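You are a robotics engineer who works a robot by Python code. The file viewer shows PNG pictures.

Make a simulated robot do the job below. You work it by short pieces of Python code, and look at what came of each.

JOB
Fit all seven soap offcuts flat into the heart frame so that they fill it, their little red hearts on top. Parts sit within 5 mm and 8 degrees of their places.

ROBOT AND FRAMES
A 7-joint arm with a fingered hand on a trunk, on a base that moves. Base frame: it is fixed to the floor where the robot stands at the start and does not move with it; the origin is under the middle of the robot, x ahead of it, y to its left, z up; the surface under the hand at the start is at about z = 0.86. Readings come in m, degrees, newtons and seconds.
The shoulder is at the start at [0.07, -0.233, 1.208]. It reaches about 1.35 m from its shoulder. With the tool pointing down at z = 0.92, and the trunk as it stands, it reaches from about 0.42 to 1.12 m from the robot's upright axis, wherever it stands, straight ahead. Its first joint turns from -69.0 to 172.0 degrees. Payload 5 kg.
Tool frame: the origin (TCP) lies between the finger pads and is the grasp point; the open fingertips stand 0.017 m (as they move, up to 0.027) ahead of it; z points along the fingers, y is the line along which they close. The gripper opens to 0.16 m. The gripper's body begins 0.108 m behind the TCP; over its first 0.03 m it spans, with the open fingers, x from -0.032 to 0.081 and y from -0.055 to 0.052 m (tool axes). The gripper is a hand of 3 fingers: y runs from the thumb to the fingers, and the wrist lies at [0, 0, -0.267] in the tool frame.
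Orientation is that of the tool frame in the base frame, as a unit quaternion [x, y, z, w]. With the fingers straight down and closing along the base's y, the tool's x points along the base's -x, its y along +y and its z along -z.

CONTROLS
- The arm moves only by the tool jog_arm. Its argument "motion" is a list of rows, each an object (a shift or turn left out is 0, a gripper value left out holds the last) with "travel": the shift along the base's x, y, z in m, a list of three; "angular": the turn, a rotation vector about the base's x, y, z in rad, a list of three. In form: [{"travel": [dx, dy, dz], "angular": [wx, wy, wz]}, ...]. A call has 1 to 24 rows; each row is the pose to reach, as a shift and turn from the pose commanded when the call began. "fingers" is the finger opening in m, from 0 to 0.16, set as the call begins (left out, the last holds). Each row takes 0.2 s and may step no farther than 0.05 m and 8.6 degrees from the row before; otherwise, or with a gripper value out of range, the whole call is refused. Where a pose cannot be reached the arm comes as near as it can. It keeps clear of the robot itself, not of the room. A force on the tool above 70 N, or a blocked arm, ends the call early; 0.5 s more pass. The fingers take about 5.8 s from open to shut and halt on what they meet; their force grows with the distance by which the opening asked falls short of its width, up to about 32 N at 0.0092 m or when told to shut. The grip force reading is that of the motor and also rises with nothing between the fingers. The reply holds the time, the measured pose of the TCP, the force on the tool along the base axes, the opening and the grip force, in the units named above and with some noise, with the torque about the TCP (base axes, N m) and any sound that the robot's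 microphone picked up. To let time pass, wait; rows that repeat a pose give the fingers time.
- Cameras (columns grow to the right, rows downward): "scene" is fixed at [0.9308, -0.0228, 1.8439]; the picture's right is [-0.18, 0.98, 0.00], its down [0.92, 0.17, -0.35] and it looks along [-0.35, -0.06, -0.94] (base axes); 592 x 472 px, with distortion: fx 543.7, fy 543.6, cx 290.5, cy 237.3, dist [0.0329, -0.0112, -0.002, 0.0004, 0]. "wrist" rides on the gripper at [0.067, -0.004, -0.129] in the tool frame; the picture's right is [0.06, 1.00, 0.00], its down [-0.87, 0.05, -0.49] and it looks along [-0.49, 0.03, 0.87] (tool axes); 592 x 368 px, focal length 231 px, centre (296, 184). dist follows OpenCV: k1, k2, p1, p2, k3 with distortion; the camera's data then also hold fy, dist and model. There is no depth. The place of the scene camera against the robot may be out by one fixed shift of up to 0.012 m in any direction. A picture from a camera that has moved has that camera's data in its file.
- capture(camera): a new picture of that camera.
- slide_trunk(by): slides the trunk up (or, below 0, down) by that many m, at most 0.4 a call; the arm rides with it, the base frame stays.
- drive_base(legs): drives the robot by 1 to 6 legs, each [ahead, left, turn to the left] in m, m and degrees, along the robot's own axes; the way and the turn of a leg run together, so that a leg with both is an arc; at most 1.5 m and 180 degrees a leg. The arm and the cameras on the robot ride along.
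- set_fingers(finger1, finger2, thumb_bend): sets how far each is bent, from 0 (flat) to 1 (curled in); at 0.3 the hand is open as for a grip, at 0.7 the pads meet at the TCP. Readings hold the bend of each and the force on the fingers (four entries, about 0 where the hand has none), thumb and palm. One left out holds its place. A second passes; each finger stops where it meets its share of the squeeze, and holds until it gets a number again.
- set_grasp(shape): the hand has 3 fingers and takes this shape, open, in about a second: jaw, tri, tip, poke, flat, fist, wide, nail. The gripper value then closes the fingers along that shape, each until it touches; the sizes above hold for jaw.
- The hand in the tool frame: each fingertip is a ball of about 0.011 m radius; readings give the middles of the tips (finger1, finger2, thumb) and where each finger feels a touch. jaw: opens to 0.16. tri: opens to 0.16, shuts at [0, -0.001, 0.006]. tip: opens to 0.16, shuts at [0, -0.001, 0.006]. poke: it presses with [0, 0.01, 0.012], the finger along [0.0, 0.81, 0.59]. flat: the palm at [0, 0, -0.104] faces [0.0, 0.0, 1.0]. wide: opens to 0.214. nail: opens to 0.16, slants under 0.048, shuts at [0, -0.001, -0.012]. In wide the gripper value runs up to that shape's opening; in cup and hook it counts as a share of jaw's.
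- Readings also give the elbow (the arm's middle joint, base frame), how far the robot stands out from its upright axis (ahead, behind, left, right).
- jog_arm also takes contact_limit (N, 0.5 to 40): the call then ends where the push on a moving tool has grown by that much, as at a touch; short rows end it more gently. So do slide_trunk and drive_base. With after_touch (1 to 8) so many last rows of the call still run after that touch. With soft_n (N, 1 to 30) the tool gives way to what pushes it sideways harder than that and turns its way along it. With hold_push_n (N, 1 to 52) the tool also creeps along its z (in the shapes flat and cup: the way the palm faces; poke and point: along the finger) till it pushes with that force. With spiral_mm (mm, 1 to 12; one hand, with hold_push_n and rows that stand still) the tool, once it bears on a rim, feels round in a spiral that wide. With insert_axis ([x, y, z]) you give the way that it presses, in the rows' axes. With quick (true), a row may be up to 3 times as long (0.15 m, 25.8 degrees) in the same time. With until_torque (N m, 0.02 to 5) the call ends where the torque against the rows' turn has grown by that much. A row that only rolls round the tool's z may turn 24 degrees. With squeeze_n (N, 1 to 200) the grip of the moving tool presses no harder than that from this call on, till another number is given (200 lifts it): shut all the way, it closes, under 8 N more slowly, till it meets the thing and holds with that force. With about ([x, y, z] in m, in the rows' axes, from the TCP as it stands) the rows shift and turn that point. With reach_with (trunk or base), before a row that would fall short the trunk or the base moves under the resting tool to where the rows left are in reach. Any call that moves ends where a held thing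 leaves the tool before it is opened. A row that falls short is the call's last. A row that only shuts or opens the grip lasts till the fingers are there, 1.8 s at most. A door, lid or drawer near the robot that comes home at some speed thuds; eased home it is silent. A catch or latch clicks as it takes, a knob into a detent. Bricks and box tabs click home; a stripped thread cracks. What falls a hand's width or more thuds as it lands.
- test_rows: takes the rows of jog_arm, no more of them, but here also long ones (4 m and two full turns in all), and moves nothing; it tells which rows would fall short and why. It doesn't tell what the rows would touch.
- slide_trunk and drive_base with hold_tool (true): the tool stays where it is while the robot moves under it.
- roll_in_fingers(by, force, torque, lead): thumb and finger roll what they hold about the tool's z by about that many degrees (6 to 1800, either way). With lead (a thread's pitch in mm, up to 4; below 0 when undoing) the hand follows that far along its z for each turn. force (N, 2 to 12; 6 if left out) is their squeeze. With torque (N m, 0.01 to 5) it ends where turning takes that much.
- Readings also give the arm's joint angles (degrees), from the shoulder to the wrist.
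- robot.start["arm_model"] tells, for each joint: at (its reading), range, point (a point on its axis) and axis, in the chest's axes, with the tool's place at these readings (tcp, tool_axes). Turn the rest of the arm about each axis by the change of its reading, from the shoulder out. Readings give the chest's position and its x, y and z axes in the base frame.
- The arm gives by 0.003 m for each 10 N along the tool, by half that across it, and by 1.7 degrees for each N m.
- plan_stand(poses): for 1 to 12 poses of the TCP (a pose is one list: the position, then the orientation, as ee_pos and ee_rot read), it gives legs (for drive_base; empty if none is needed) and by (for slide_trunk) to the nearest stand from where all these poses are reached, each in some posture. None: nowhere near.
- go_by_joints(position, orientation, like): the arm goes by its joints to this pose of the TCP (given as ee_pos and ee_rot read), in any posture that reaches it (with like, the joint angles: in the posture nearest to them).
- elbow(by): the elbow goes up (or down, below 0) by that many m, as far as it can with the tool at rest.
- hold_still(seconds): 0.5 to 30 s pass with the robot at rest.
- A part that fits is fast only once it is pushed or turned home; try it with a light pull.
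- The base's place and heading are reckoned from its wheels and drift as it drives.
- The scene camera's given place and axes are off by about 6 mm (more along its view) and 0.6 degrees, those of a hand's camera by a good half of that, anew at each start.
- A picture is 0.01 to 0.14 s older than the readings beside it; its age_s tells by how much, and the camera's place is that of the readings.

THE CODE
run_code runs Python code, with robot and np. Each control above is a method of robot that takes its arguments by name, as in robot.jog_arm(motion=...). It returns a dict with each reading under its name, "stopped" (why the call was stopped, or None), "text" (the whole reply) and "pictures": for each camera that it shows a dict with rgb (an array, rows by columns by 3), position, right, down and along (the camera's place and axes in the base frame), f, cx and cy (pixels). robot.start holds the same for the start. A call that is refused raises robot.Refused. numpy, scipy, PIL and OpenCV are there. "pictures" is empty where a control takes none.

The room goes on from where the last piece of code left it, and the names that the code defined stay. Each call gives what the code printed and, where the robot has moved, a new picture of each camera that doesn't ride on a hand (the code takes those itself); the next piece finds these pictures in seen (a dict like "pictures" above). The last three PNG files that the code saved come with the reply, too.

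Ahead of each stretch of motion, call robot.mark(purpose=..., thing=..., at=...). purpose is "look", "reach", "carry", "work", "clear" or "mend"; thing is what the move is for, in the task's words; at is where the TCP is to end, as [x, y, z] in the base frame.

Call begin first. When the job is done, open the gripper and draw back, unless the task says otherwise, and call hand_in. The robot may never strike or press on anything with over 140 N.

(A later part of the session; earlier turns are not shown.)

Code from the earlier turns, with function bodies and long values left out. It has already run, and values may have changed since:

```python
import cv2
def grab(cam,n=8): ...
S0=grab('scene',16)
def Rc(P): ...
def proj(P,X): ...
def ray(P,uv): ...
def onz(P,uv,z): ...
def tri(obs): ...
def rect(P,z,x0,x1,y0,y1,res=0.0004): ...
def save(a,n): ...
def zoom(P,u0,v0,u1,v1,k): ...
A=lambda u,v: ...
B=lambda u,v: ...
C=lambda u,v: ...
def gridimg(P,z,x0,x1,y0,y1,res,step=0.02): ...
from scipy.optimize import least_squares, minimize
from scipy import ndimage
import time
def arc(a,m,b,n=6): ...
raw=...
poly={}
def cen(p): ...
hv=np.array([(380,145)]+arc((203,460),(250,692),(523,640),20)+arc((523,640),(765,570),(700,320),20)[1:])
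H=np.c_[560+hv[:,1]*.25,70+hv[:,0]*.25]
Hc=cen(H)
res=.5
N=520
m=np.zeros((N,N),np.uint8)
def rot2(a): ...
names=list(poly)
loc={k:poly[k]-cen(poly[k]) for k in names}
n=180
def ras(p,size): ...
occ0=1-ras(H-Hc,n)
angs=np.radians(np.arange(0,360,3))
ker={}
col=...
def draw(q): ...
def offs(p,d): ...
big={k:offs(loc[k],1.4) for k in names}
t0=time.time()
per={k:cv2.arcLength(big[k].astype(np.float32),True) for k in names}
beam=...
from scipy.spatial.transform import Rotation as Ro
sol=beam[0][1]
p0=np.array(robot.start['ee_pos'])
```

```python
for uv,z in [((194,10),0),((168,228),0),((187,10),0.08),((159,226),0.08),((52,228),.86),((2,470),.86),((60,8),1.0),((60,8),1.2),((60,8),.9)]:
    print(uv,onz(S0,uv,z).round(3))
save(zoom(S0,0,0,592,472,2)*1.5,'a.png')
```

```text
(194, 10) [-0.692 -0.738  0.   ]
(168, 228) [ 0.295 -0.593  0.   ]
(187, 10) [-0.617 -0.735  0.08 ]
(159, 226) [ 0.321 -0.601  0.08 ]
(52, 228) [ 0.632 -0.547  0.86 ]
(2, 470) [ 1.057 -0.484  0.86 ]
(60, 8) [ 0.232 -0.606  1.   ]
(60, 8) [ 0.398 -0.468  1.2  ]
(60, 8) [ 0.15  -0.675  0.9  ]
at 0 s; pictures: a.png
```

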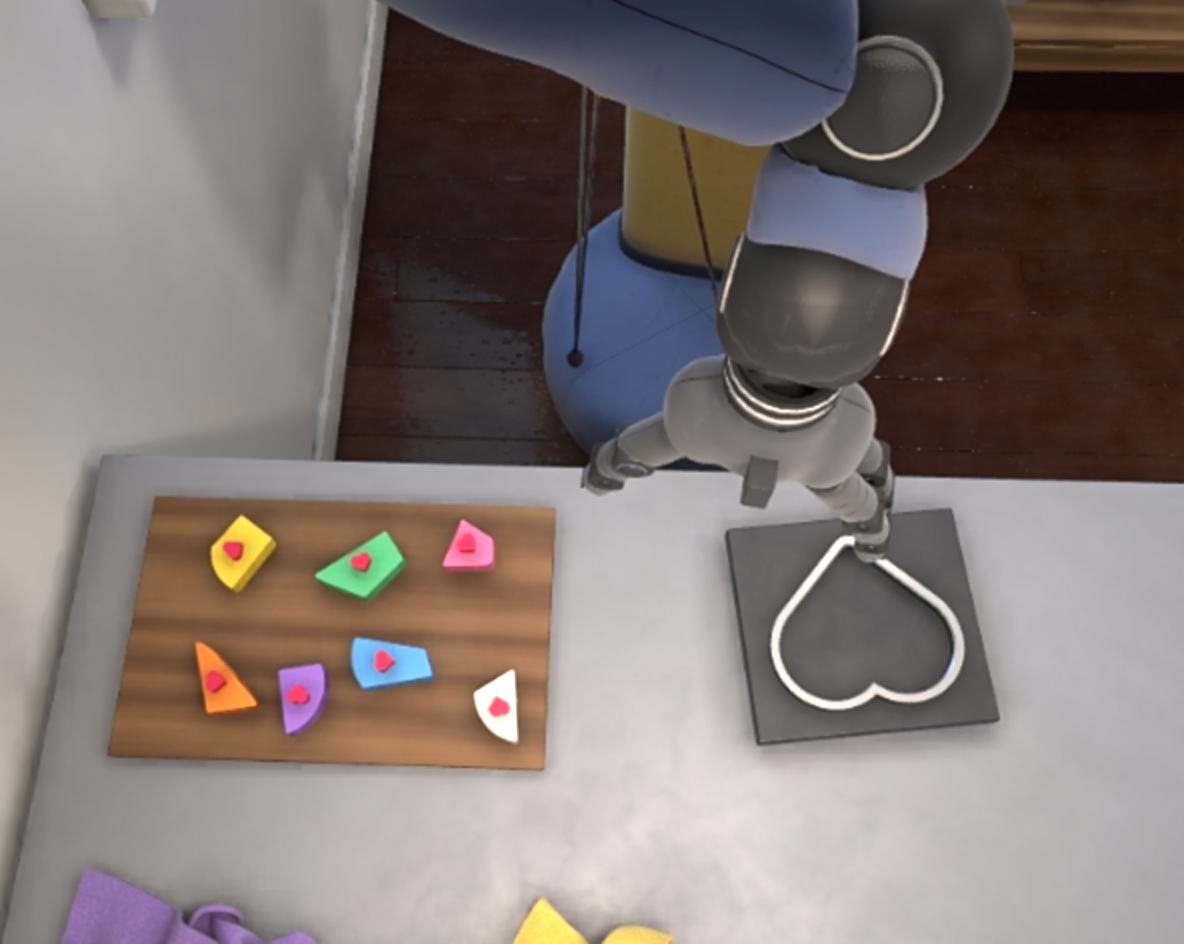

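```python
AM=robot.start['arm_model'];q0=np.array(AM['at']);PT=np.array(AM['point']);AX=np.array(AM['axis']);RG=np.array(AM['range'])
chp=np.array(robot.start['chest position']);chR=np.array(robot.start['chest axes']).T
def fk(q,base=np.zeros(3)):
    R=np.eye(3);t=np.zeros(3);pts=[]
    for i in range(7):
        pts.append(R@PT[i]+t)
        r=Ro.from_rotvec(AX[i]/np.linalg.norm(AX[i])*np.radians(q[i]-q0[i])).as_matrix()
        t=R@(PT[i]-r@PT[i])+t;R=R@r
    f=lambda p:chR@p+chp+base
    return f(R@np.array(AM['tcp'])+t),chR@R@np.array(AM['tool_axes']).T,[f(p) for p in pts]
Rdown=Ro.from_quat([0,1,0,0])
def Ryaw(d): return Ro.from_euler('z',d,degrees=True)*Rdown
print(fk(q0))
def wallclear(p): return (p[1]-(-0.601+(p[0]-.321)*.143))*.99
def ik5(p,yaw,j5,base,qi):
    def f(x):
        q=np.r_[x[:4],j5,x[4:]];a,R,_=fk(q,base);return np.r_[a-p,.3*(Ro.from_matrix(R)*Ryaw(yaw).inv()).as_rotvec()]
    idx=[0,1,2,3,5,6];r=least_squares(f,qi[idx],bounds=(RG[idx,0],RG[idx,1]));q=np.r_[r.x[:4],j5,r.x[4:]];return q,r.cost
for by in (0,.25,.4):
  for p,yaw in (([.706,-.383,.905],49),([.706,-.383,.97],49),([.826,-.362,.905],7),([.676,.248,.905],106),([.622,.175,.905],106)):
    for j5 in (-83,-65,-45):
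        b=np.array([0,by,0]);q,c=ik5(np.array(p),yaw,j5,b,q0);e=fk(q,b)[2][3]
        print(by,p,q.round(0),c<1e-8,e.round(2),round(wallclear(e)-.08,3))
```

```text
(array([0.6752101 , 0.03489706, 1.16396879]), array([[-1.00003600e+00,  1.83800000e-04,  3.50000000e-03],
       [ 2.18400000e-04,  1.00000828e+00, -1.30000000e-03],
       [-3.49954000e-03, -1.30090000e-03, -1.00004428e+00]]), [array([ 0.0693054 , -0.14550276,  1.20968155]), array([ 0.0693063 , -0.23340322,  1.20967938]), array([ 0.1986365 , -0.2848231 ,  1.30458157]), array([ 0.51374495, -0.36963853,  1.52707423]), array([0.62226125, 0.04180425, 1.50893175]), array([0.67431025, 0.03528365, 1.43068054]), array([0.67446275, 0.03521015, 1.37567828])])
0 [0.706, -0.383, 0.905] [ 109.   56. -110.  109.  -83.    9.    3.] True [ 0.4  -0.68  1.31] -0.167
0 [0.706, -0.383, 0.905] [ 127.   49. -138.  111.  -65.   16.    7.] True [ 0.4  -0.64  1.42] -0.127
0 [0.706, -0.383, 0.905] [ 130.   48. -147.  112.  -45.   15.    9.] False [ 0.39 -0.64  1.43] -0.128
0 [0.706, -0.383, 0.97] [ 119.   54. -116.  109.  -83.   15.    3.] True [ 0.39 -0.67  1.37] -0.157
0 [0.706, -0.383, 0.97] [ 135.   46. -141.  111.  -65.   22.    7.] True [ 0.38 -0.62  1.48] -0.11
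0 [0.706, -0.383, 0.97] [ 135.   48. -147.  112.  -45.   20.   11.] False [ 0.37 -0.64  1.47] -0.122
0 [0.826, -0.362, 0.905] [ 105.   45. -108.   90.  -83.   11.   37.] True [ 0.48 -0.61  1.31] -0.109
0 [0.826, -0.362, 0.905] [ 120.   39. -134.   93.  -65.   21.   43.] True [ 0.47 -0.57  1.41] -0.069
0 [0.826, -0.362, 0.905] [ 126.   38. -147.   97.  -45.   24.   50.] False [ 0.46 -0.56  1.45] -0.06
0 [0.676, 0.248, 0.905] [101.  -2. -97.  89. -83.  11. -15.] True [ 0.62 -0.17  1.31] 0.3
0 [0.676, 0.248, 0.905] [ 113.   -5. -112.   92.  -65.   22.   -9.] True [ 0.59 -0.15  1.41] 0.328
0 [0.676, 0.248, 0.905] [ 124.  -10. -126.   94.  -45.   30.   -0.] True [ 0.54 -0.1   1.49] 0.382
0 [0.622, 0.175, 0.905] [101.   6. -96. 104. -83.   9.  -8.] True [ 0.62 -0.25  1.31] 0.224
0 [0.622, 0.175, 0.905] [ 113.    3. -111.  106.  -65.   17.   -3.] True [ 0.59 -0.23  1.42] 0.253
0 [0.622, 0.175, 0.905] [ 126.   -3. -125.  108.  -45.   24.    3.] True [ 0.54 -0.17  1.52] 0.314
0.25 [0.706, -0.383, 0.905] [ 119.   67. -123.   93.  -83.   10.  -26.] True [ 0.29 -0.49  1.31] 0.034
0.25 [0.706, -0.383, 0.905] [ 132.   63. -147.   95.  -65.   16.  -21.] False [ 0.29 -0.47  1.37] 0.049
0.25 [0.706, -0.383, 0.905] [ 127.   68. -147.   95.  -45.   15.  -22.] False [ 0.27 -0.5   1.32] 0.03
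0.25 [0.706, -0.383, 0.97] [ 131.   64. -134.   93.  -83.   16.  -26.] True [ 0.29 -0.48  1.37] 0.047
0.25 [0.706, -0.383, 0.97] [ 137.   63. -147.   95.  -65.   18.  -21.] False [ 0.28 -0.47  1.39] 0.051
0.25 [0.706, -0.383, 0.97] [ 131.   68. -147.   94.  -45.   18.  -21.] False [ 0.26 -0.5   1.34] 0.031
0.25 [0.826, -0.362, 0.905] [ 109.   55. -116.   75.  -83.   13.   11.] True [ 0.4  -0.43  1.31] 0.082
0.25 [0.826, -0.362, 0.905] [ 124.   48. -146.   79.  -65.   27.   19.] True [ 0.41 -0.39  1.4 ] 0.118
0.25 [0.826, -0.362, 0.905] [ 123.   56. -147.   84.  -45.   23.   24.] False [ 0.37 -0.43  1.37] 0.078
0.25 [0.676, 0.248, 0.905] [101.  23. -98. 110. -83.   9. -19.] True [ 0.59 -0.17  1.31] 0.31
0.25 [0.676, 0.248, 0.905] [ 115.   19. -117.  111.  -65.   16.  -16.] True [ 0.57 -0.14  1.42] 0.345
0.25 [0.676, 0.248, 0.905] [ 127.   11. -134.  113.  -45.   21.  -10.] True [ 0.53 -0.07  1.52] 0.418
0.25 [0.622, 0.175, 0.905] [102.  31. -98. 121. -83.   8. -17.] True [ 0.56 -0.25  1.31] 0.239
0.25 [0.622, 0.175, 0.905] [ 117.   27. -118.  122.  -65.   13.  -15.] True [ 0.53 -0.21  1.43] 0.275
0.25 [0.622, 0.175, 0.905] [ 130.   19. -136.  123.  -45.   17.  -11.] True [ 0.5  -0.14  1.54] 0.353
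0.4 [0.706, -0.383, 0.905] [ 120.   69. -128.   76.  -83.   13.  -45.] True [ 0.28 -0.35  1.31] 0.178
0.4 [0.706, -0.383, 0.905] [ 129.   67. -147.   79.  -65.   18.  -39.] False [ 0.27 -0.34  1.33] 0.182
0.4 [0.706, -0.383, 0.905] [ 124.   71. -147.   78.  -45.   21.  -37.] False [ 0.25 -0.36  1.29] 0.17
0.4 [0.706, -0.383, 0.97] [ 132.   65. -141.   76.  -83.   19.  -45.] True [ 0.28 -0.33  1.36] 0.192
0.4 [0.706, -0.383, 0.97] [ 134.   68. -147.   79.  -65.   19.  -39.] False [ 0.26 -0.34  1.35] 0.183
0.4 [0.706, -0.383, 0.97] [ 128.   71. -147.   77.  -45.   23.  -37.] False [ 0.25 -0.36  1.31] 0.17
0.4 [0.826, -0.362, 0.905] [ 108.   55. -121.   56.  -83.   17.   -8.] True [ 0.41 -0.27  1.3 ] 0.231
0.4 [0.826, -0.362, 0.905] [ 120.   52. -147.   64.  -65.   30.    3.] False [ 0.4  -0.26  1.36] 0.243
0.4 [0.826, -0.362, 0.905] [ 119.   59. -147.   69.  -45.   28.   10.] False [ 0.35 -0.31  1.33] 0.208
0.4 [0.676, 0.248, 0.905] [ 103.   38. -101.  115.  -83.    8.  -29.] True [ 0.52 -0.15  1.31] 0.339
0.4 [0.676, 0.248, 0.905] [ 119.   33. -123.  117.  -65.   14.  -26.] True [ 0.51 -0.11  1.43] 0.377
0.4 [0.676, 0.248, 0.905] [ 131.   23. -142.  118.  -45.   19.  -21.] True [ 0.48 -0.04  1.53] 0.457
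0.4 [0.622, 0.175, 0.905] [ 106.   47. -103.  124.  -83.    8.  -30.] True [ 0.47 -0.22  1.31] 0.277
0.4 [0.622, 0.175, 0.905] [ 123.   41. -127.  125.  -65.   12.  -28.] True [ 0.45 -0.18  1.43] 0.316
0.4 [0.622, 0.175, 0.905] [ 135.   31. -147.  126.  -45.   15.  -24.] False [ 0.44 -0.1   1.54] 0.395
at 0 s; pictures: none, as the robot has not moved
```

```python
robot.mark(purpose='reach',thing='blue soap offcut (standing so that the elbow clears the wall)',at=[0.782,-0.228,0.91])
r=robot.drive_base(legs=[[0,0.34,0]],hold_tool=True);print(r['text'])
r=robot.set_grasp(shape='tri');print(r['text'])
last=r
W1=grab('wrist',8);save(zoom(W1,0,0,592,368,2),'a.png')
```

```text
t: 7.2
ee_pos: [0.6832, 0.0273, 1.1592]
ee_rot: [0.004, 1.0, 0.001, 0.0]
wrist_force: [0.0, -0.2, -0.3]
wrist_torque: [0.0, 0.02, -0.01]
width: 0.16
gripper_force: 0.1
shape: jaw
bend: [0.3, 0.3, 0.3]
finger forces: [0.1, 0.0, 0.0, 0.1, 0.0, 0.0]
fingertips: [[0.015, 0.0901, 0.0066], [-0.0146, 0.0898, 0.006], [0.0, -0.0916, 0.0054]]
joint angles: [140.5, 43.8, -122.8, 109.9, -83.7, 33.9, 57.6]
elbow: [0.3574, -0.2643, 1.5243]
trunk travel left (down, up): [-0.599, 0.341]
robot x, y, heading: [0.0022, 0.341, -0.6]
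stands out: [0.746, 0.28, 0.28, 0.702]
chest position: [0.0094, 0.3341, 1.2082]
chest axes: [[1.0, -0.0079, -0.0038], [0.0079, 1.0, 0.0041], [0.0038, -0.0042, 1.0]]
t: 8.1
ee_pos: [0.683, 0.0272, 1.1594]
ee_rot: [0.005, 1.0, 0.001, 0.0]
wrist_force: [-0.2, -0.4, -1.3]
wrist_torque: [0.02, -0.01, -0.02]
width: 0.16
gripper_force: 0.0
shape: tri
bend: [0.3, 0.3, 0.3]
finger forces: [0.0, 0.1, 0.0, 0.0, 0.0, 0.1]
fingertips: [[0.015, 0.0901, 0.0066], [-0.0146, 0.0898, 0.006], [0.0, -0.0916, 0.0054]]
joint angles: [140.5, 43.7, -122.8, 109.9, -83.7, 33.9, 57.6]
elbow: [0.3571, -0.2609, 1.5278]
trunk travel left (down, up): [-0.599, 0.341]
robot x, y, heading: [0.0022, 0.3409, -0.5]
stands out: [0.746, 0.28, 0.28, 0.703]
chest position: [0.0093, 0.3337, 1.2082]
chest axes: [[1.0, -0.0078, -0.0038], [0.0079, 1.0, 0.0044], [0.0037, -0.0044, 1.0]]
at 8 s; pictures: scene, a.png
```

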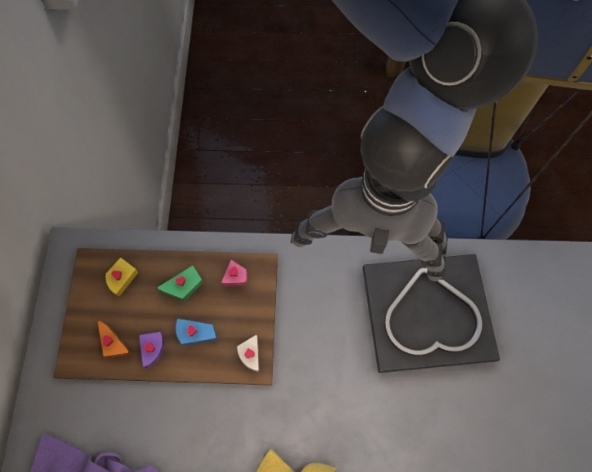

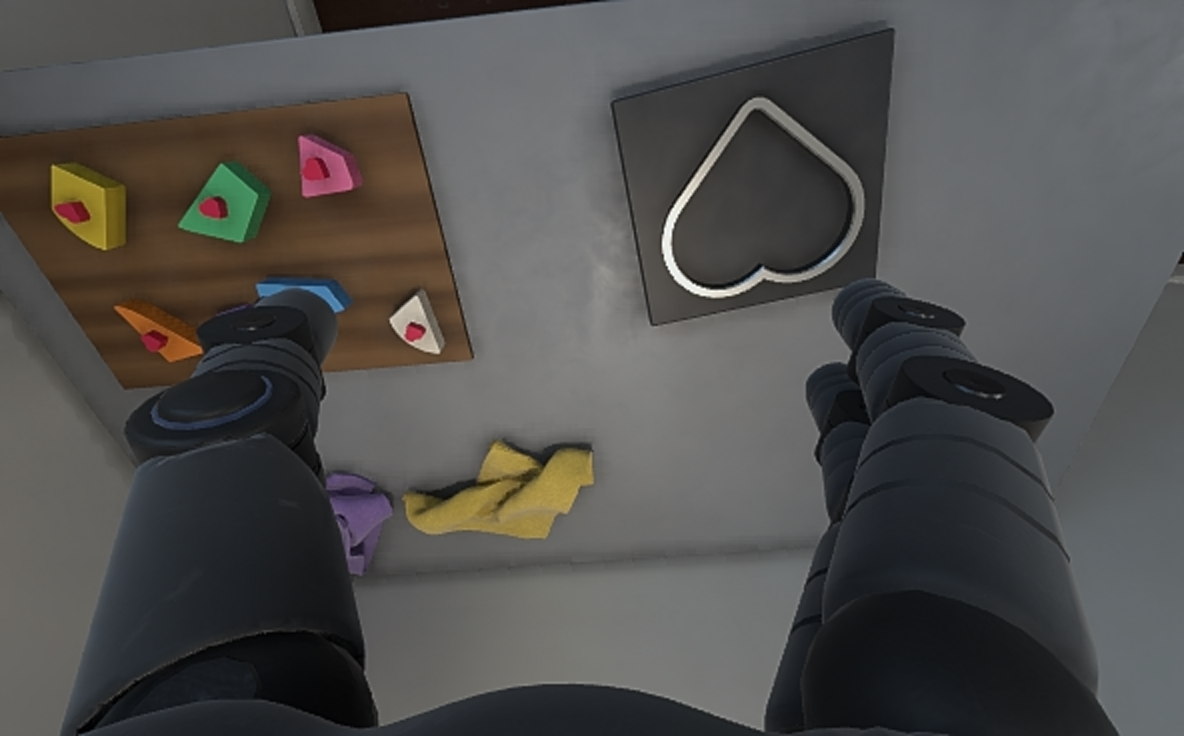

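```python
def pose(r=None):
    r=r or last;return np.array(r['ee_pos']),Ro.from_quat(r['ee_rot'])
def yawof(R):
    y=R.as_matrix()[:,1];return (np.degrees(np.arctan2(y[1],y[0]))-90+120)%360-120
def mkrows(way,R1=None,v=0.16,w=35,nmin=3,rspan=(0,1),dR=None):
    p,R=pose();pts=np.array([p]+[np.array(x,float) for x in way])
    for _ in range(3):
        if len(pts)>2:
            out=[pts[0]]
            for i in range(len(pts)-1):
                a,b=pts[i],pts[i+1]
                if i>0: out.append(.75*a+.25*b)
                if i<len(pts)-2: out.append(.25*a+.75*b)
            pts=np.array(out+[pts[-1]])
    s=np.r_[0,np.cumsum(np.linalg.norm(np.diff(pts,axis=0),axis=1))]
    rv=np.zeros(3) if R1 is None else (R1*R.inv()).as_rotvec()
    if R1 is not None and np.linalg.norm(rv)>2.5 and np.sign(rv[2])!=np.sign(yawof(R1)-yawof(R)): rv=rv-2*np.pi*rv/np.linalg.norm(rv)
    if dR is not None: rv=np.array(dR)
    n=int(np.clip(np.ceil(max(s[-1]/v,np.degrees(np.linalg.norm(rv))/w)/.2*1.25),nmin,24))
    for ramp in (min(4,n/2),3,2,1):
        vel=np.minimum(1,np.minimum((np.arange(n)+.5)/ramp,(n-.5-np.arange(n))/ramp));u=np.cumsum(vel)/vel.sum()
        ur=np.clip((u-rspan[0])/(rspan[1]-rspan[0]),0,1)
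        if np.degrees(np.linalg.norm(rv))*np.diff(np.r_[0,ur]).max()<8.5: break
    return [{'travel':[float(np.interp(a*s[-1],s,pts[:,j])-p[j]) for j in range(3)],'angular':[float(x) for x in rv*b]} for a,b in zip(u,ur)]
def rep(r):
    p,R=pose(r);e=r['elbow']
    print('t',r['t'],'stop',r['stopped'],'p',p,'yaw %.2f'%yawof(R),'zax',R.as_matrix()[:,2].round(4),'F',r['wrist_force'],'w',r['width'],'g',r['gripper_force'],'ff',r['finger forces'],'\n  tips',r['fingertips'],'q',r['joint angles'],'elbow clear %.2f'%(wallclear(e)-.08),'base',r['robot x, y, heading'])
def go(way,R1=None,v=.16,w=35,nmin=3,rspan=(0,1),dR=None,**kw):
    global last
    last=robot.jog_arm(motion=mkrows(way,R1,v,w,nmin,rspan,dR),**kw);rep(last);return last
views={}
def shot(name,n=6):
    P=grab('wrist',n);P['p'],P['R']=pose();P['tips']=np.array(last['fingertips']);views[name]=P;return P
W1['p'],W1['R']=pose();W1['tips']=np.array(last['fingertips']);views['w1']=W1
robot.mark(purpose='reach',thing='blue soap offcut',at=[0.782,-0.228,0.91])
go([[0.745,-0.20,1.03]],Ryaw(6),v=.09,fingers=0.03)
P=shot('w2');S1=grab('scene',16)
save(zoom(P,0,0,592,368,2.5),'a.png')
```

```text
t 13.0 stop None p [ 0.7434 -0.1987  1.0314] yaw 6.19 zax [ 0.0037  0.0062 -1.    ] F [-0.4, -0.6, -0.1] w 0.0304 g 0.0 ff [0.1, 0.0, 0.1, 0.0, 0.0, 0.0] 
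  tips [[0.0151, 0.0251, 0.0055], [-0.015, 0.025, 0.0064], [0.0003, -0.0264, 0.005]] q [139.0, 52.1, -142.7, 97.0, -75.9, 25.9, 28.1] elbow clear 0.19 base [0.0022, 0.3409, -0.6]
at 13 s; pictures: scene, a.png
```

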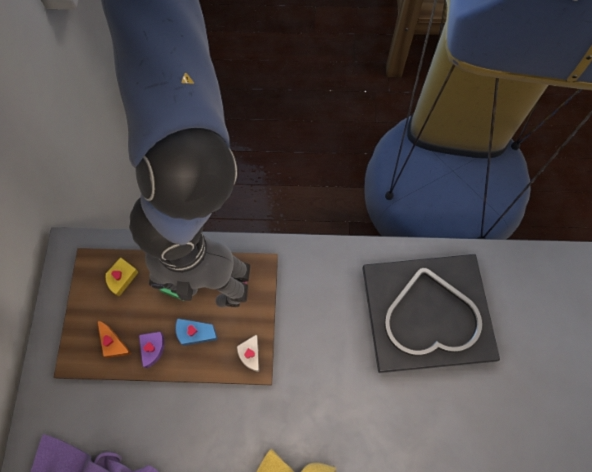

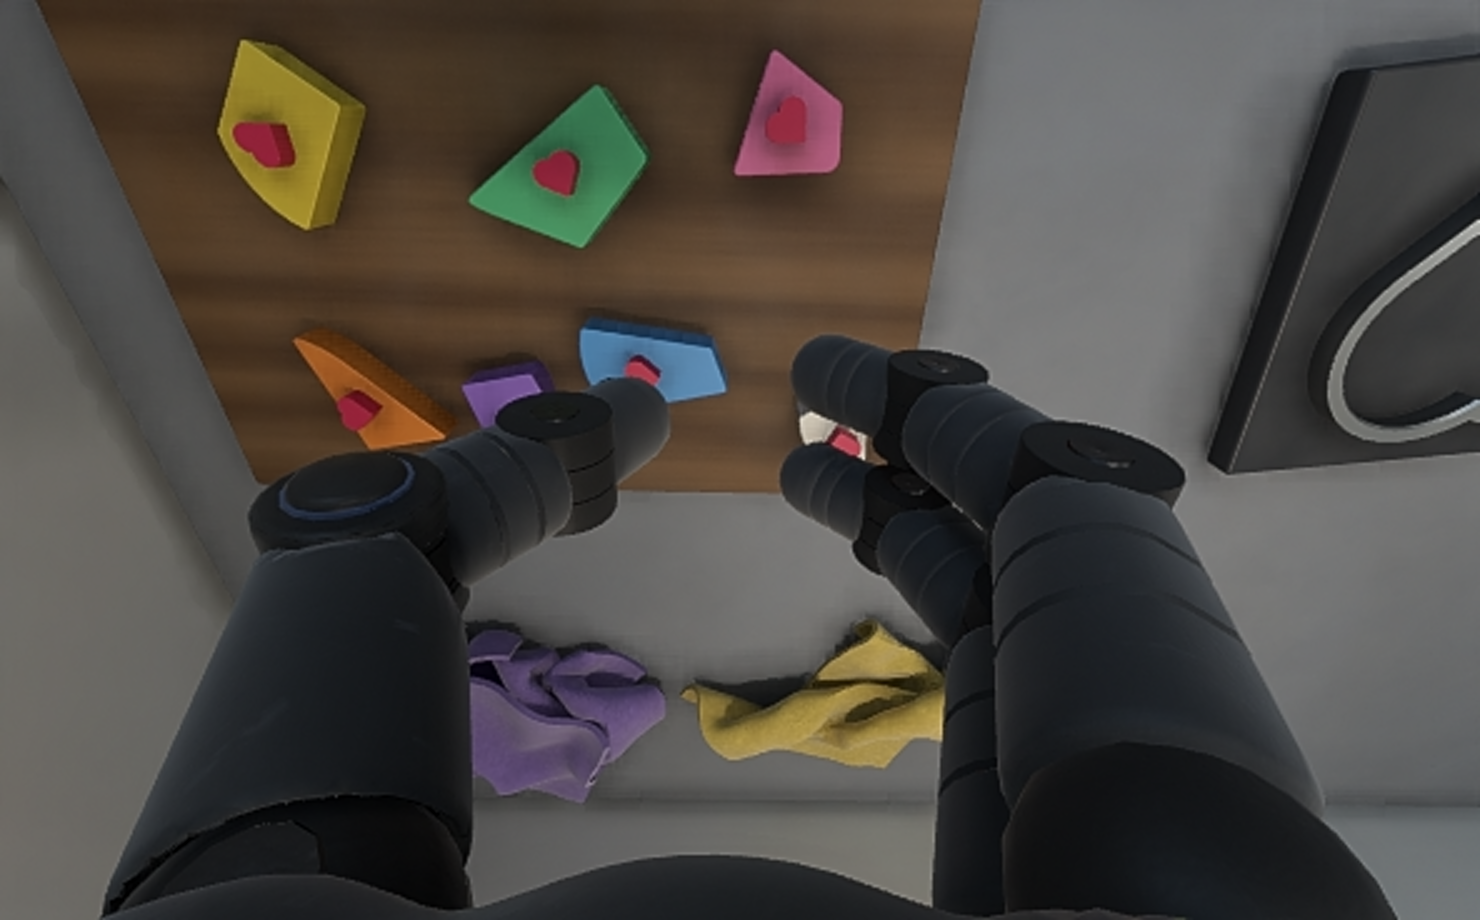

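```python
# camera in tool frame
for nme,P in views.items():
    print(nme,P['R'].inv().apply(P['position']-P['p']).round(4),(Rc(P)@P['R'].as_matrix()).round(4).tolist())
P=views['w2']
def totool(P,uv,x):
    d=P['R'].inv().apply(ray(P,uv));o=P['R'].inv().apply(P['position']-P['p']);return (o+d*(x-o[0])/d[0]).round(4)
for uv,x in (((937,367),.028),((1103,455),.031),((555,413),.013),((347,490),.018)): print(totool(P,np.array(uv)/2.5,x))
for k,(a,b) in {'green tip':(A(588,291),(469,201)),'green top':(A(765,178),(598,84)),'green knob':(A(700,251),(554,172)),'pink top':(A(957,149),(774,48)),'pink l':(A(906,265),(734,175)),'yel top':(A(404,137),(241,39)),'yel r':(A(478,195),(340,104)),'or':(A(290,453),(293,339)),'blue':(A(688,443),(581,328)),'board bl':(A(70,738),(257,484)),'plate tl':(B(112,184),(1341,71)),'plate bl':(B(206,820),(1228,473))}.items():
    print(k,*tri([(S0,a),(P,(np.array(b)+.5)/2.5-.5)]))
for k,(a,b) in {'green tip':((179,226),(469,201)),'pink top':((299,136),(774,48)),'yel top':((52,165),(241,39)),'or':((115,304),(293,339)),'board bl':((124,388),(257,484)),'plate tl':((614,102),(1341,71)),'plate bl':((652,325),(1228,473))}.items():
    print('ww',k,*tri([(W1,C(*a)),(P,(np.array(b)+.5)/2.5-.5)]))
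save(zoom(P,80,5,350,110,6)*1.3,'a.png');save(rect(S1,0.88,0.56,0.78,0.07,0.31,0.00025)*1.3,'b.png')
```

```text
w1 [ 0.0654 -0.0038 -0.1292] [[0.0647, 0.9979, 0.0007], [-0.8702, 0.0567, -0.4895], [-0.4885, 0.0309, 0.8721]]
w2 [ 0.066  -0.0048 -0.1281] [[0.0635, 0.998, 0.0023], [-0.87, 0.0565, -0.4898], [-0.489, 0.0292, 0.8719]]
[ 0.028   0.0371 -0.0175]
[ 0.031   0.0472 -0.0585]
[ 0.013  -0.0405 -0.0179]
[ 0.018  -0.0586 -0.0578]
green tip [ 0.72037873 -0.30680891  0.90896811] [array([-2.8, -1.5]), array([6.1, 2.3])]
green top [ 0.67058757 -0.25701712  0.90913083] [array([-4. , -0.4]), array([8.1, 0.6])]
green knob [ 0.70228965 -0.27042248  0.9177482 ] [array([-3.7, -1. ]), array([7.4, 1.5])]
pink top [ 0.63949981 -0.19679709  0.86551527] [array([-3.3,  2.4]), array([ 6.1, -5.5])]
pink l [ 0.68982849 -0.2040177   0.88277712] [array([-4. ,  1.4]), array([ 6.8, -2.8])]
yel top [ 0.68055736 -0.37788035  0.92181152] [array([-0.5, -0.8]), array([2.3, 2.1])]
yel r [ 0.69498195 -0.34897739  0.91806136] [array([-1.2, -1.4]), array([4.1, 3. ])]
or [ 0.79386696 -0.39291739  0.90294244] [array([-1.7, -1.5]), array([4.1, 1.5])]
blue [ 0.76667516 -0.26272052  0.89681624] [array([-3.9, -0.7]), array([6.3, 0.3])]
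board bl [ 0.8985771  -0.44832549  0.87654244] [array([-2.4, -1.8]), array([4.4, 1. ])]
plate tl [0.60031301 0.05658616 0.84484398] [array([-1.1,  3.4]), array([ 6.4, -6.7])]
plate bl [0.79496718 0.10513999 0.86915463] [array([-2.3,  2.9]), array([ 4.8, -2.4])]
ww green tip [ 0.72316382 -0.32172467  0.88651132] [array([-0. , -0.1]), array([0.1, 0.2])]
ww pink top [ 0.6479176  -0.20260539  0.88662918] [array([-0.2, -0.3]), array([0. , 0.6])]
ww yel top [ 0.67977052 -0.40322466  0.88797489] [array([-0.1, -0.1]), array([0.2, 0.2])]
ww or [ 0.8005208  -0.41071671  0.88389288] [array([0. , 0.4]), array([ 0.1, -0.6])]
ww board bl [ 0.90522075 -0.46234463  0.86679199] [array([-0. ,  0.1]), array([ 0.1, -0.1])]
ww plate tl [0.61117653 0.04116219 0.85993059] [array([-0.1, -0.4]), array([-0.3,  0.7])]
ww plate bl [0.79658139 0.09185565 0.87731961] [array([-0. , -0.1]), array([-0.1,  0.1])]
at 13 s; pictures: a.png, b.png
```

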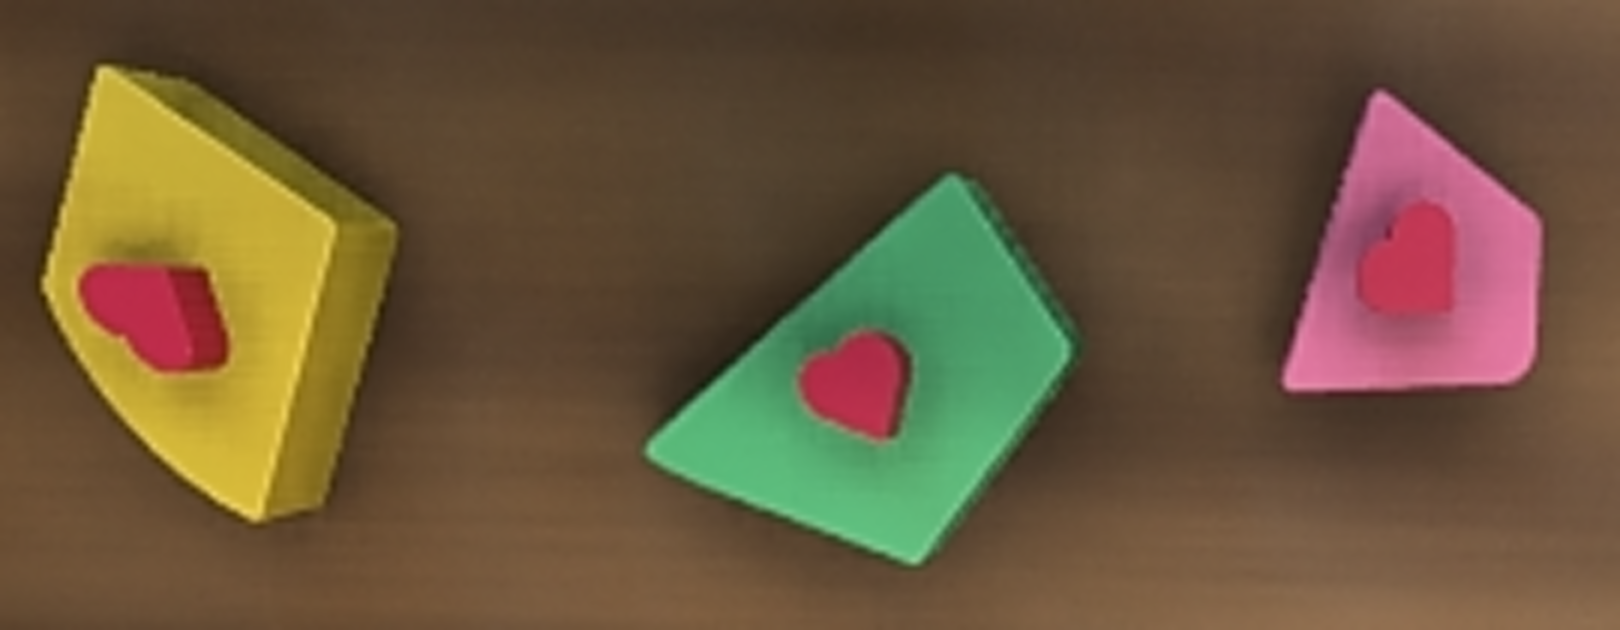

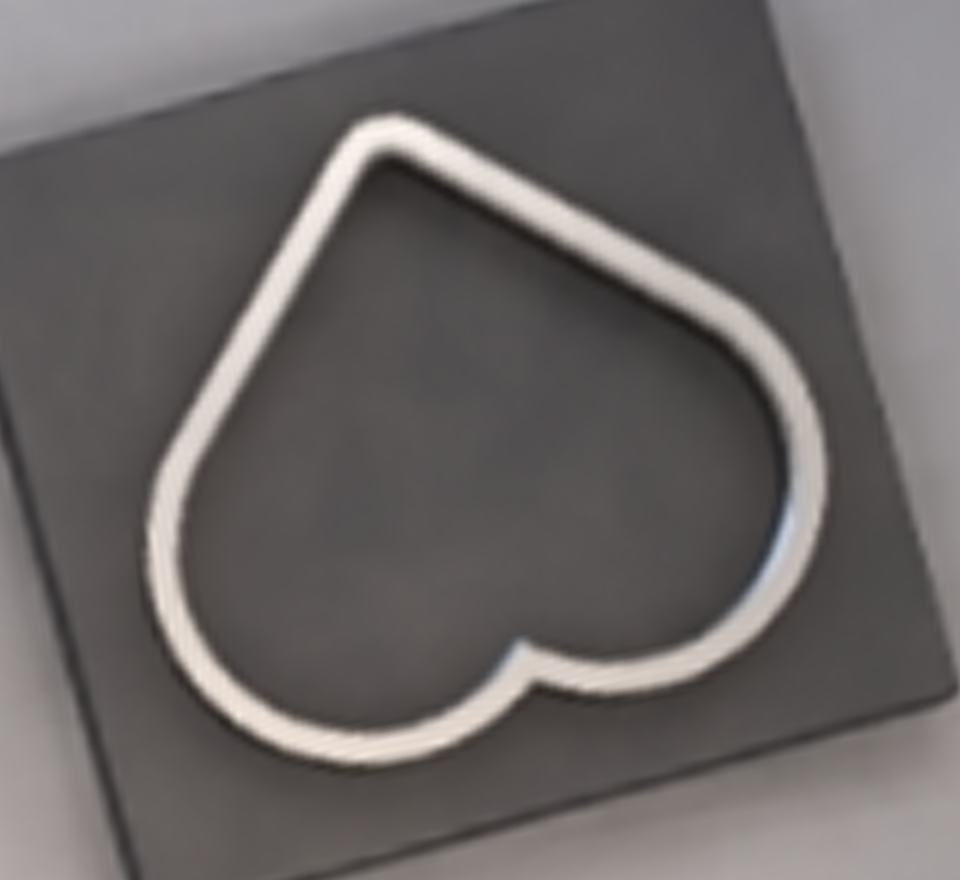

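```python
src=r'''
import copy
# ---- model, in mm; heart coordinates: +a to the tip
def hsd(q,R,c,ph,rt):
    a=q[...,0];b=np.abs(q[...,1]);n=np.array([np.cos(ph),np.sin(ph)]);t=np.array([np.sin(ph),-np.cos(ph)])
    dl=a*n[0]+(b-c)*n[1]-R;s=a*t[0]+(b-c)*t[1]
    dc=np.hypot(a,b-c)-R
    at=(R-rt+c*n[1])/n[0];st=(a-at)*t[0]+b*t[1];dt=np.hypot(a-at,b)-rt
    return np.where((s<0)|(a<0),dc,np.where(st>0,dt,dl))
CUT={'orange':[(0,1),(1,1)],'white':[(1,-1),(2,1)],'blue':[(0,1),(1,-1),(2,-1)],'pink':[(0,-1),(4,1)],'green':[(0,-1),(4,-1),(3,1)],'yellow':[(0,-1),(3,-1),(5,1)],'purple':[(3,-1),(5,-1)]}
def prims(M,k,q):
    R,c,ph,rt=M['heart']
    if k=='fin': return (-hsd(q,R,c,ph,rt))[None]
    if k=='fout': return (hsd(q,R,c,ph,rt)-M['wall'][0])[None]
    if k.startswith('k_'):
        o=M[k];return hsd((q-o[:2])@rot2(o[2]),M['knob'][0],M['knob'][1],M['knob'][2],0.5)[None]
    L=[hsd(q,R,c,ph,rt)+M['gap'][0]]
    for i,sg in CUT[k]:
        th,d=M['cuts'][2*i:2*i+2];L.append(-sg*(q[...,0]*np.cos(th)+q[...,1]*np.sin(th)-d)+M['gap'][1])
    return np.array(L)
def sd(M,k,q): return prims(M,k,q).max(0)
def grad(M,k,q):
    g=np.stack([sd(M,k,q+[.01,0])-sd(M,k,q-[.01,0]),sd(M,k,q+[0,.01])-sd(M,k,q-[0,.01])],-1);return g/np.maximum(np.linalg.norm(g,axis=-1,keepdims=True),1e-9)
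GA,GB=np.meshgrid(np.arange(-65,115,.5),np.arange(-95,95,.5),indexing='ij');GQ=np.stack([GA,GB],-1)
def outline(M,k,step=2,corner=0):
    s=sd(M,k,GQ);m=((s>0) if k=='fin' else (s<0)).astype(np.uint8)
    c=max(cv2.findContours(m,cv2.RETR_EXTERNAL,cv2.CHAIN_APPROX_NONE)[0],key=len)[:,0];q=GQ[c[:,1],c[:,0]].copy()
    for _ in range(2): q=q-grad(M,k,q)*sd(M,k,q)[:,None]
    n=grad(M,k,q);ok=np.ones(len(q),bool)
    if corner: ok=((n*np.roll(n,corner,0)).sum(1)>.9)&((n*np.roll(n,-corner,0)).sum(1)>.9)
    i=np.where(ok)[0][::step];return q[i],n[i]
def cam(M,v):
    P=dict(views[v]);R=Rc(P);U,_,Vt=np.linalg.svd(R);R=U@Vt;pos=np.array(P['position'])*1000
    for key in (['cs'] if 'dist' in P else ['cw'])+['v_'+v]:
        if key in M:
            d=M[key];pos=pos+d[:3]@R;R=Ro.from_rotvec(d[3:]).as_matrix().T@R
    P['position']=pos;P['right'],P['down'],P['along']=R;return P
def opose(M,o):
    # origin on the top face; returns R, t
    x=M[o]
    if len(x)==3: z=M['z'][{'b':0,'f':1,'p':2}[o[0]]];tilt=np.r_[M['tilt'],0];z=z+tilt[0]*x[1]-tilt[1]*(x[0]-720);Rm=Ro.from_rotvec(tilt)
    else: z=x[3];Rm=Ro.from_rotvec([x[4],x[5],0])
    R=(Rm*Ro.from_euler('z',x[2])).as_matrix();t=np.array([x[0],x[1],z])
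    if o!='frame': t=t-R@np.r_[CEN[o.split('_')[1]],0]
    return R,t
def hgt(M,lev): return {'top':0,'bot':-M['h'][0],'knob':M['h'][1],'fbot':-M['h'][2]}[lev]
def toW(M,o,q,h=0):
    R,t=opose(M,o);q=np.asarray(q,float);return np.concatenate([q,np.full(q.shape[:-1]+(1,),h)],-1)@R.T+t
def fmask(M,v):
    P=views[v];m=np.zeros(P['rgb'].shape[:2],np.uint8)
    if 'dist' in P: return m
    Pc=cam(M,v);p,R=toolpose(M,v)
    for i,tp in enumerate(P['tips']*1000):
        s=np.sign(tp[1]);ch=[(tp,12.5),(np.array([tp[0],tp[1]+s*13,-18]),17),(np.array([tp[0],s*(42+.45*abs(tp[1])),-58]),24),(np.array([tp[0],s*45,-95]),22)]
        for (a,ra),(b,rb) in zip(ch[:-1],ch[1:]):
            for u in np.linspace(0,1,10):
                X=R.apply(a+(b-a)*u)+p;d=(X-Pc['position'])@Pc['along'];uv=proj(Pc,X)
                cv2.circle(m,(int(round(uv[0])),int(round(uv[1]))),int((ra+(rb-ra)*u*u)*Pc['f']/d+FM),1,-1)
    return m
FM=4
def toolpose(M,v):
    M2={k:x for k,x in M.items() if k!='cw'};P=cam(M2,v);R=Ro.from_matrix(Rc(P).T@MR);return P['position']-R.apply(MP),R
def hidden(M,Pc,X,objs,skip=None):
    hid=np.zeros(len(X),bool)
    for o in objs:
        R,t=opose(M,o);c=(Pc['position']-t)@R;x=(X-t)@R
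        if o=='frame': parts=[('frame',-M['h'][2],0)]
        else: k=o.split('_')[1];parts=[(k,-M['h'][0],0),('k_'+k,0,M['h'][1])]
        for k,lo,hi in parts:
            if k==skip: continue
            for h in np.linspace(lo,hi,5):
                u=(h-x[:,2])/(c[2]-x[:,2]);q=x[:,:2]+(c[:2]-x[:,:2])*u[:,None]
                s=np.maximum(sd(M,'fin',q),sd(M,'fout',q)) if k=='frame' else sd(M,k,q)
                hid|=(h>x[:,2]+1.5)&(s<2.0*np.linalg.norm(c-x,axis=1)/Pc['f'])
    return hid
def edges(M,v,objs,rng=3,occ=None,levels=('top','bot','knob')):
    Pc=cam(M,v);im=views[v]['rgb'].astype(np.float32);fm=fmask(M,v);out=[];Hh,Ww=fm.shape
    for o in objs:
        if o=='frame': jobs=[('fin','top',0),('fout','top',0)]
        else:
            k=o.split('_')[1];jobs=[(k,'top',0)]
            if 'dist' not in Pc:
                if 'bot' in levels and o[0]=='b': jobs+=[(k,'bot',1)]
                if 'knob' in levels: jobs+=[('k_'+k,'knob',-1),('k_'+k,'top',1)]
        for k,lev,face in jobs:
            kn=k.startswith('k_');q,n=outline(M,k,2 if kn else 3,2 if kn else 5);h=hgt(M,lev)
            X=toW(M,o,q,h);X2=toW(M,o,q+n*.1,h);X3=toW(M,o,q+n[:,::-1]*[-.1,.1],h)
            dep=(X-Pc['position'])@Pc['along'];uv=proj(Pc,X);tg=proj(Pc,X3)-uv;nn=tg[:,::-1]*[-1,1];nn/=np.linalg.norm(nn,axis=1)[:,None]
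            sc=((proj(Pc,X2)-uv)*nn).sum(1)*10;nn*=np.sign(sc)[:,None];sc=np.abs(sc)
            ok=(dep>30)&(uv[:,0]>4)&(uv[:,0]<Ww-5)&(uv[:,1]>4)&(uv[:,1]<Hh-5)&(sc>.3)
            ui=np.clip(np.round(uv),0,[Ww-1,Hh-1]).astype(int);ok&=fm[ui[:,1],ui[:,0]]==0
            hh=M['h'][1] if kn else M['h'][2] if o=='frame' else M['h'][0]
            side=((proj(Pc,toW(M,o,q,h-hh))-uv)*nn).sum(1)
            if face==1: ok&=side>(0.5 if kn else 4)
            if face==-1: ok&=side<-.5
            if face==0 and o!='frame': ok&=(side<0.3)|(side>2.5)
            ok&=~hidden(M,Pc,X,occ or objs,'frame' if o=='frame' else k)
            if not ok.any(): continue
            uv,nn,sc,q,side=uv[ok],nn[ok],sc[ok],q[ok],side[ok]
            ts=np.arange(-rng-2,rng+2.01,.125);S=(uv[:,None]+nn[:,None]*ts[None,:,None])
            pr=np.mean([np.stack([ndimage.map_coordinates(im[...,ch],[S[...,1]+j*nn[:,None,0],S[...,0]-j*nn[:,None,1]],order=1,mode='nearest') for ch in range(3)],-1) for j in (-.6,0,.6)],0)
            if kn:
                d=np.array([195,40,70.])-np.array(col[k[2:]])*.8;sig=pr@(d/np.linalg.norm(d))
            elif lev=='bot':
                d=np.array(col[k])*.45-np.array([62,48,36.]);sig=pr@(d/np.linalg.norm(d))
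            else: sig=pr@np.array([.3,.59,.11])
            g=-ndimage.gaussian_filter1d(sig,4,axis=1,order=1)*8
            gw=g*np.exp(-.5*(ts/(rng*1.0))**2)*(g>=np.roll(g,1,1))*(g>=np.roll(g,-1,1))*(np.abs(ts)<=rng)
            j=np.clip(gw.argmax(1),1,len(ts)-2);i=np.arange(len(j));good=(gw[i,j]>(4 if lev=='bot' else 7))
            den=g[i,j-1]-2*g[i,j]+g[i,j+1];t=ts[j]+.125*np.clip(.5*(g[i,j-1]-g[i,j+1])/np.where(np.abs(den)>1e-9,den,1),-1,1)
            if good.any(): out.append(dict(v=v,o=o,k=k,lev=lev,uv=(uv+nn*t[:,None])[good],sc=sc[good],side=side[good],pi=prims(M,k,q[good]).argmax(0),w=(.4 if kn or lev=='bot' else 1)*np.sqrt(np.minimum(1,sc[good]))))
    return out
def eres(M,E,split=False):
    cs={v:cam(M,v) for v in set(e['v'] for e in E)};ps={o:opose(M,o) for o in set(e['o'] for e in E)};L=[]
    for e in E:
        Pc=cs[e['v']];R,t=ps[e['o']]
        if 'n' not in e: e['n']=ray(Pc,e['uv'])@Rc(Pc).T
        d=e['n']@Rc(Pc)@R;c=(Pc['position']-t)@R;q=c[:2]+d[:,:2]*((hgt(M,e['lev'])-c[2])/d[:,2])[:,None]
        r=prims(M,e['k'],q)[e['pi'],np.arange(len(q))]*e['sc']
        if e['lev']=='top' and not e['k'].startswith('k_'): r=r-M['bias'][int('dist' in Pc)]
        L.append(r if split else r*e['w'])
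    return L if split else np.concatenate(L)
def solve(M,E,free,pri,verbose=False):
    sz=[len(M[k]) for k in free];ix=np.r_[0,np.cumsum(sz)];x=np.concatenate([M[k] for k in free]).astype(float)
    def un(x):
        N=dict(M)
        for i,k in enumerate(free): N[k]=x[ix[i]:ix[i+1]].copy()
        return N
    def f(x):
        N=un(x);return eres(N,E)/.35,np.concatenate([(N[k]-pri[k][0])/pri[k][1] for k in free if k in pri]+[np.zeros(0)])
    for it in range(3):
        r,p=f(x);J=np.array([(np.concatenate(f(x+1e-5*np.eye(len(x))[i]))-np.r_[r,p])/1e-5 for i in range(len(x))]).T
        dx=np.zeros(len(x))
        for j in range(8):
            rr=r+J[:len(r)]@dx;s=max(1.,2*np.median(np.abs(rr)));w=np.r_[1/(1+(rr/s)**2),np.ones(len(p))]
            Hs=J.T@(J*w[:,None])+1e-4*np.eye(len(x));dx=-np.linalg.solve(Hs,J.T@(w*np.r_[r,p]))
        x=x+dx
        if np.abs(J@dx).max()<.3: break
    sg=np.sqrt(np.diag(np.linalg.inv(Hs)));global SG;SG={k:sg[ix[i]:ix[i+1]] for i,k in enumerate(free)}
    N=un(x)
    if verbose: r=eres(N,E);print('n',len(r),'median |r| px %.3f'%np.median(np.abs(r)),'>1px %.2f'%np.mean(np.abs(r)>1))
    return N
def overlay(M,v,objs,box,k=4,E=None,gain=1.3):
    Pc=cam(M,v);im=np.clip(zoom(views[v],*box,k)*gain,0,255).astype(np.uint8).copy();f=lambda uv:np.round(np.clip(((uv-box[:2]+.5)*k-.5),-9000,9000)*16).astype(np.int32)
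    for o in objs:
        for kk,h in ([('fin',0),('fout',0)] if o=='frame' else [(o.split('_')[1],0),('k_'+o.split('_')[1],M['h'][1])]):
            cv2.polylines(im,[f(proj(Pc,toW(M,o,outline(M,kk,1)[0],h)))],True,(0,255,255),1,cv2.LINE_AA,4)
    for e in E or []:
        if e['v']==v:
            for p in f(e['uv']): cv2.circle(im,tuple(int(a) for a in p),16,(255,0,0),-1,cv2.LINE_AA,4)
    return im
'''
exec(src)
MP=np.array([66.6,-4.2,-128.7]);MR=np.array([[0.0638,0.998,0.0018],[-0.8703,0.0564,-0.4893],[-0.4884,0.0297,0.8721]]);U,_,Vt=np.linalg.svd(MR);MR=U@Vt
views['s0']=S0;views['s1']=S1
c1=np.array([560+545*.25,70+366*.25]);c2=np.array([560+476*.25,70+607*.25]);fc=(c1+c2)/2;fth=np.radians(196)
toH=lambda p:(np.asarray(p)-fc)@rot2(fth)
pp=lambda u,v:toH(Hc+(np.array([v,u])-270)/3)
def cut(a,b,ins):
    a,b,i=pp(*a),pp(*b),pp(*ins);t=b-a;n=np.array([-t[1],t[0]]);n/=np.linalg.norm(n)
    if n@(i-a)<0:n=-n
    return [np.arctan2(n[1],n[0]),n@a]
cuts=cut((161,99),(317,400),(140,220))+cut((55,340),(222,225),(140,220))+cut((155,275),(185,467),(120,380))+cut((266,293),(464,177),(320,190))+cut((213,192),(322,99),(230,100))+cut((366,239),(463,379),(360,330))
CEN={k:toH(Hc+sol[k][:2]) for k in names}
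M={'heart':np.array([46.,31,np.pi/4,5]),'wall':np.array([8.]),'gap':np.array([1.4,1.4]),'cuts':np.array(cuts),'knob':np.array([5,3.3,np.pi/4]),'z':np.array([890.,880,890]),'h':np.array([19.,11,10]),'tilt':np.zeros(2),'bias':np.zeros(2),'frame':np.r_[fc,fth],'cs':np.zeros(6),'cw':np.zeros(6)}
for k in names: M['b_'+k]=np.r_[cen(poly[k]),fth-sol[k][2]];M['k_'+k]=np.r_[CEN[k]-[1.5,0],0]
BO=['b_'+k for k in names]
for rng in (3,2):
    E=edges(M,'s0',BO,rng)+edges(M,'s1',['frame'],rng)
    M=solve(M,E,['heart','wall','gap','cuts','frame']+BO,{},True)
print({k:M[k].round(2) for k in ['heart','wall','gap','cuts','frame']})
Ms=copy.deepcopy(M)
save(overlay(M,'s0',BO,(80,245,280,385),6,E),'a.png');save(overlay(M,'s1',['frame'],(370,255,500,370),6,E),'b.png')
```

```text
n 1005 median |r| px 0.054 >1px 0.00
n 1021 median |r| px 0.054 >1px 0.00
{'heart': array([46.28, 31.84,  0.78,  7.57]), 'wall': array([7.83]), 'gap': array([2.33, 1.07]), 'cuts': array([  1.76,   5.16,   0.33,  33.27,   1.42,  39.36,   0.19,   8.28,
         0.42,  42.86,   1.82, -35.31]), 'frame': array([687.83, 191.22,   3.42])}
at 13 s; pictures: a.png, b.png
```

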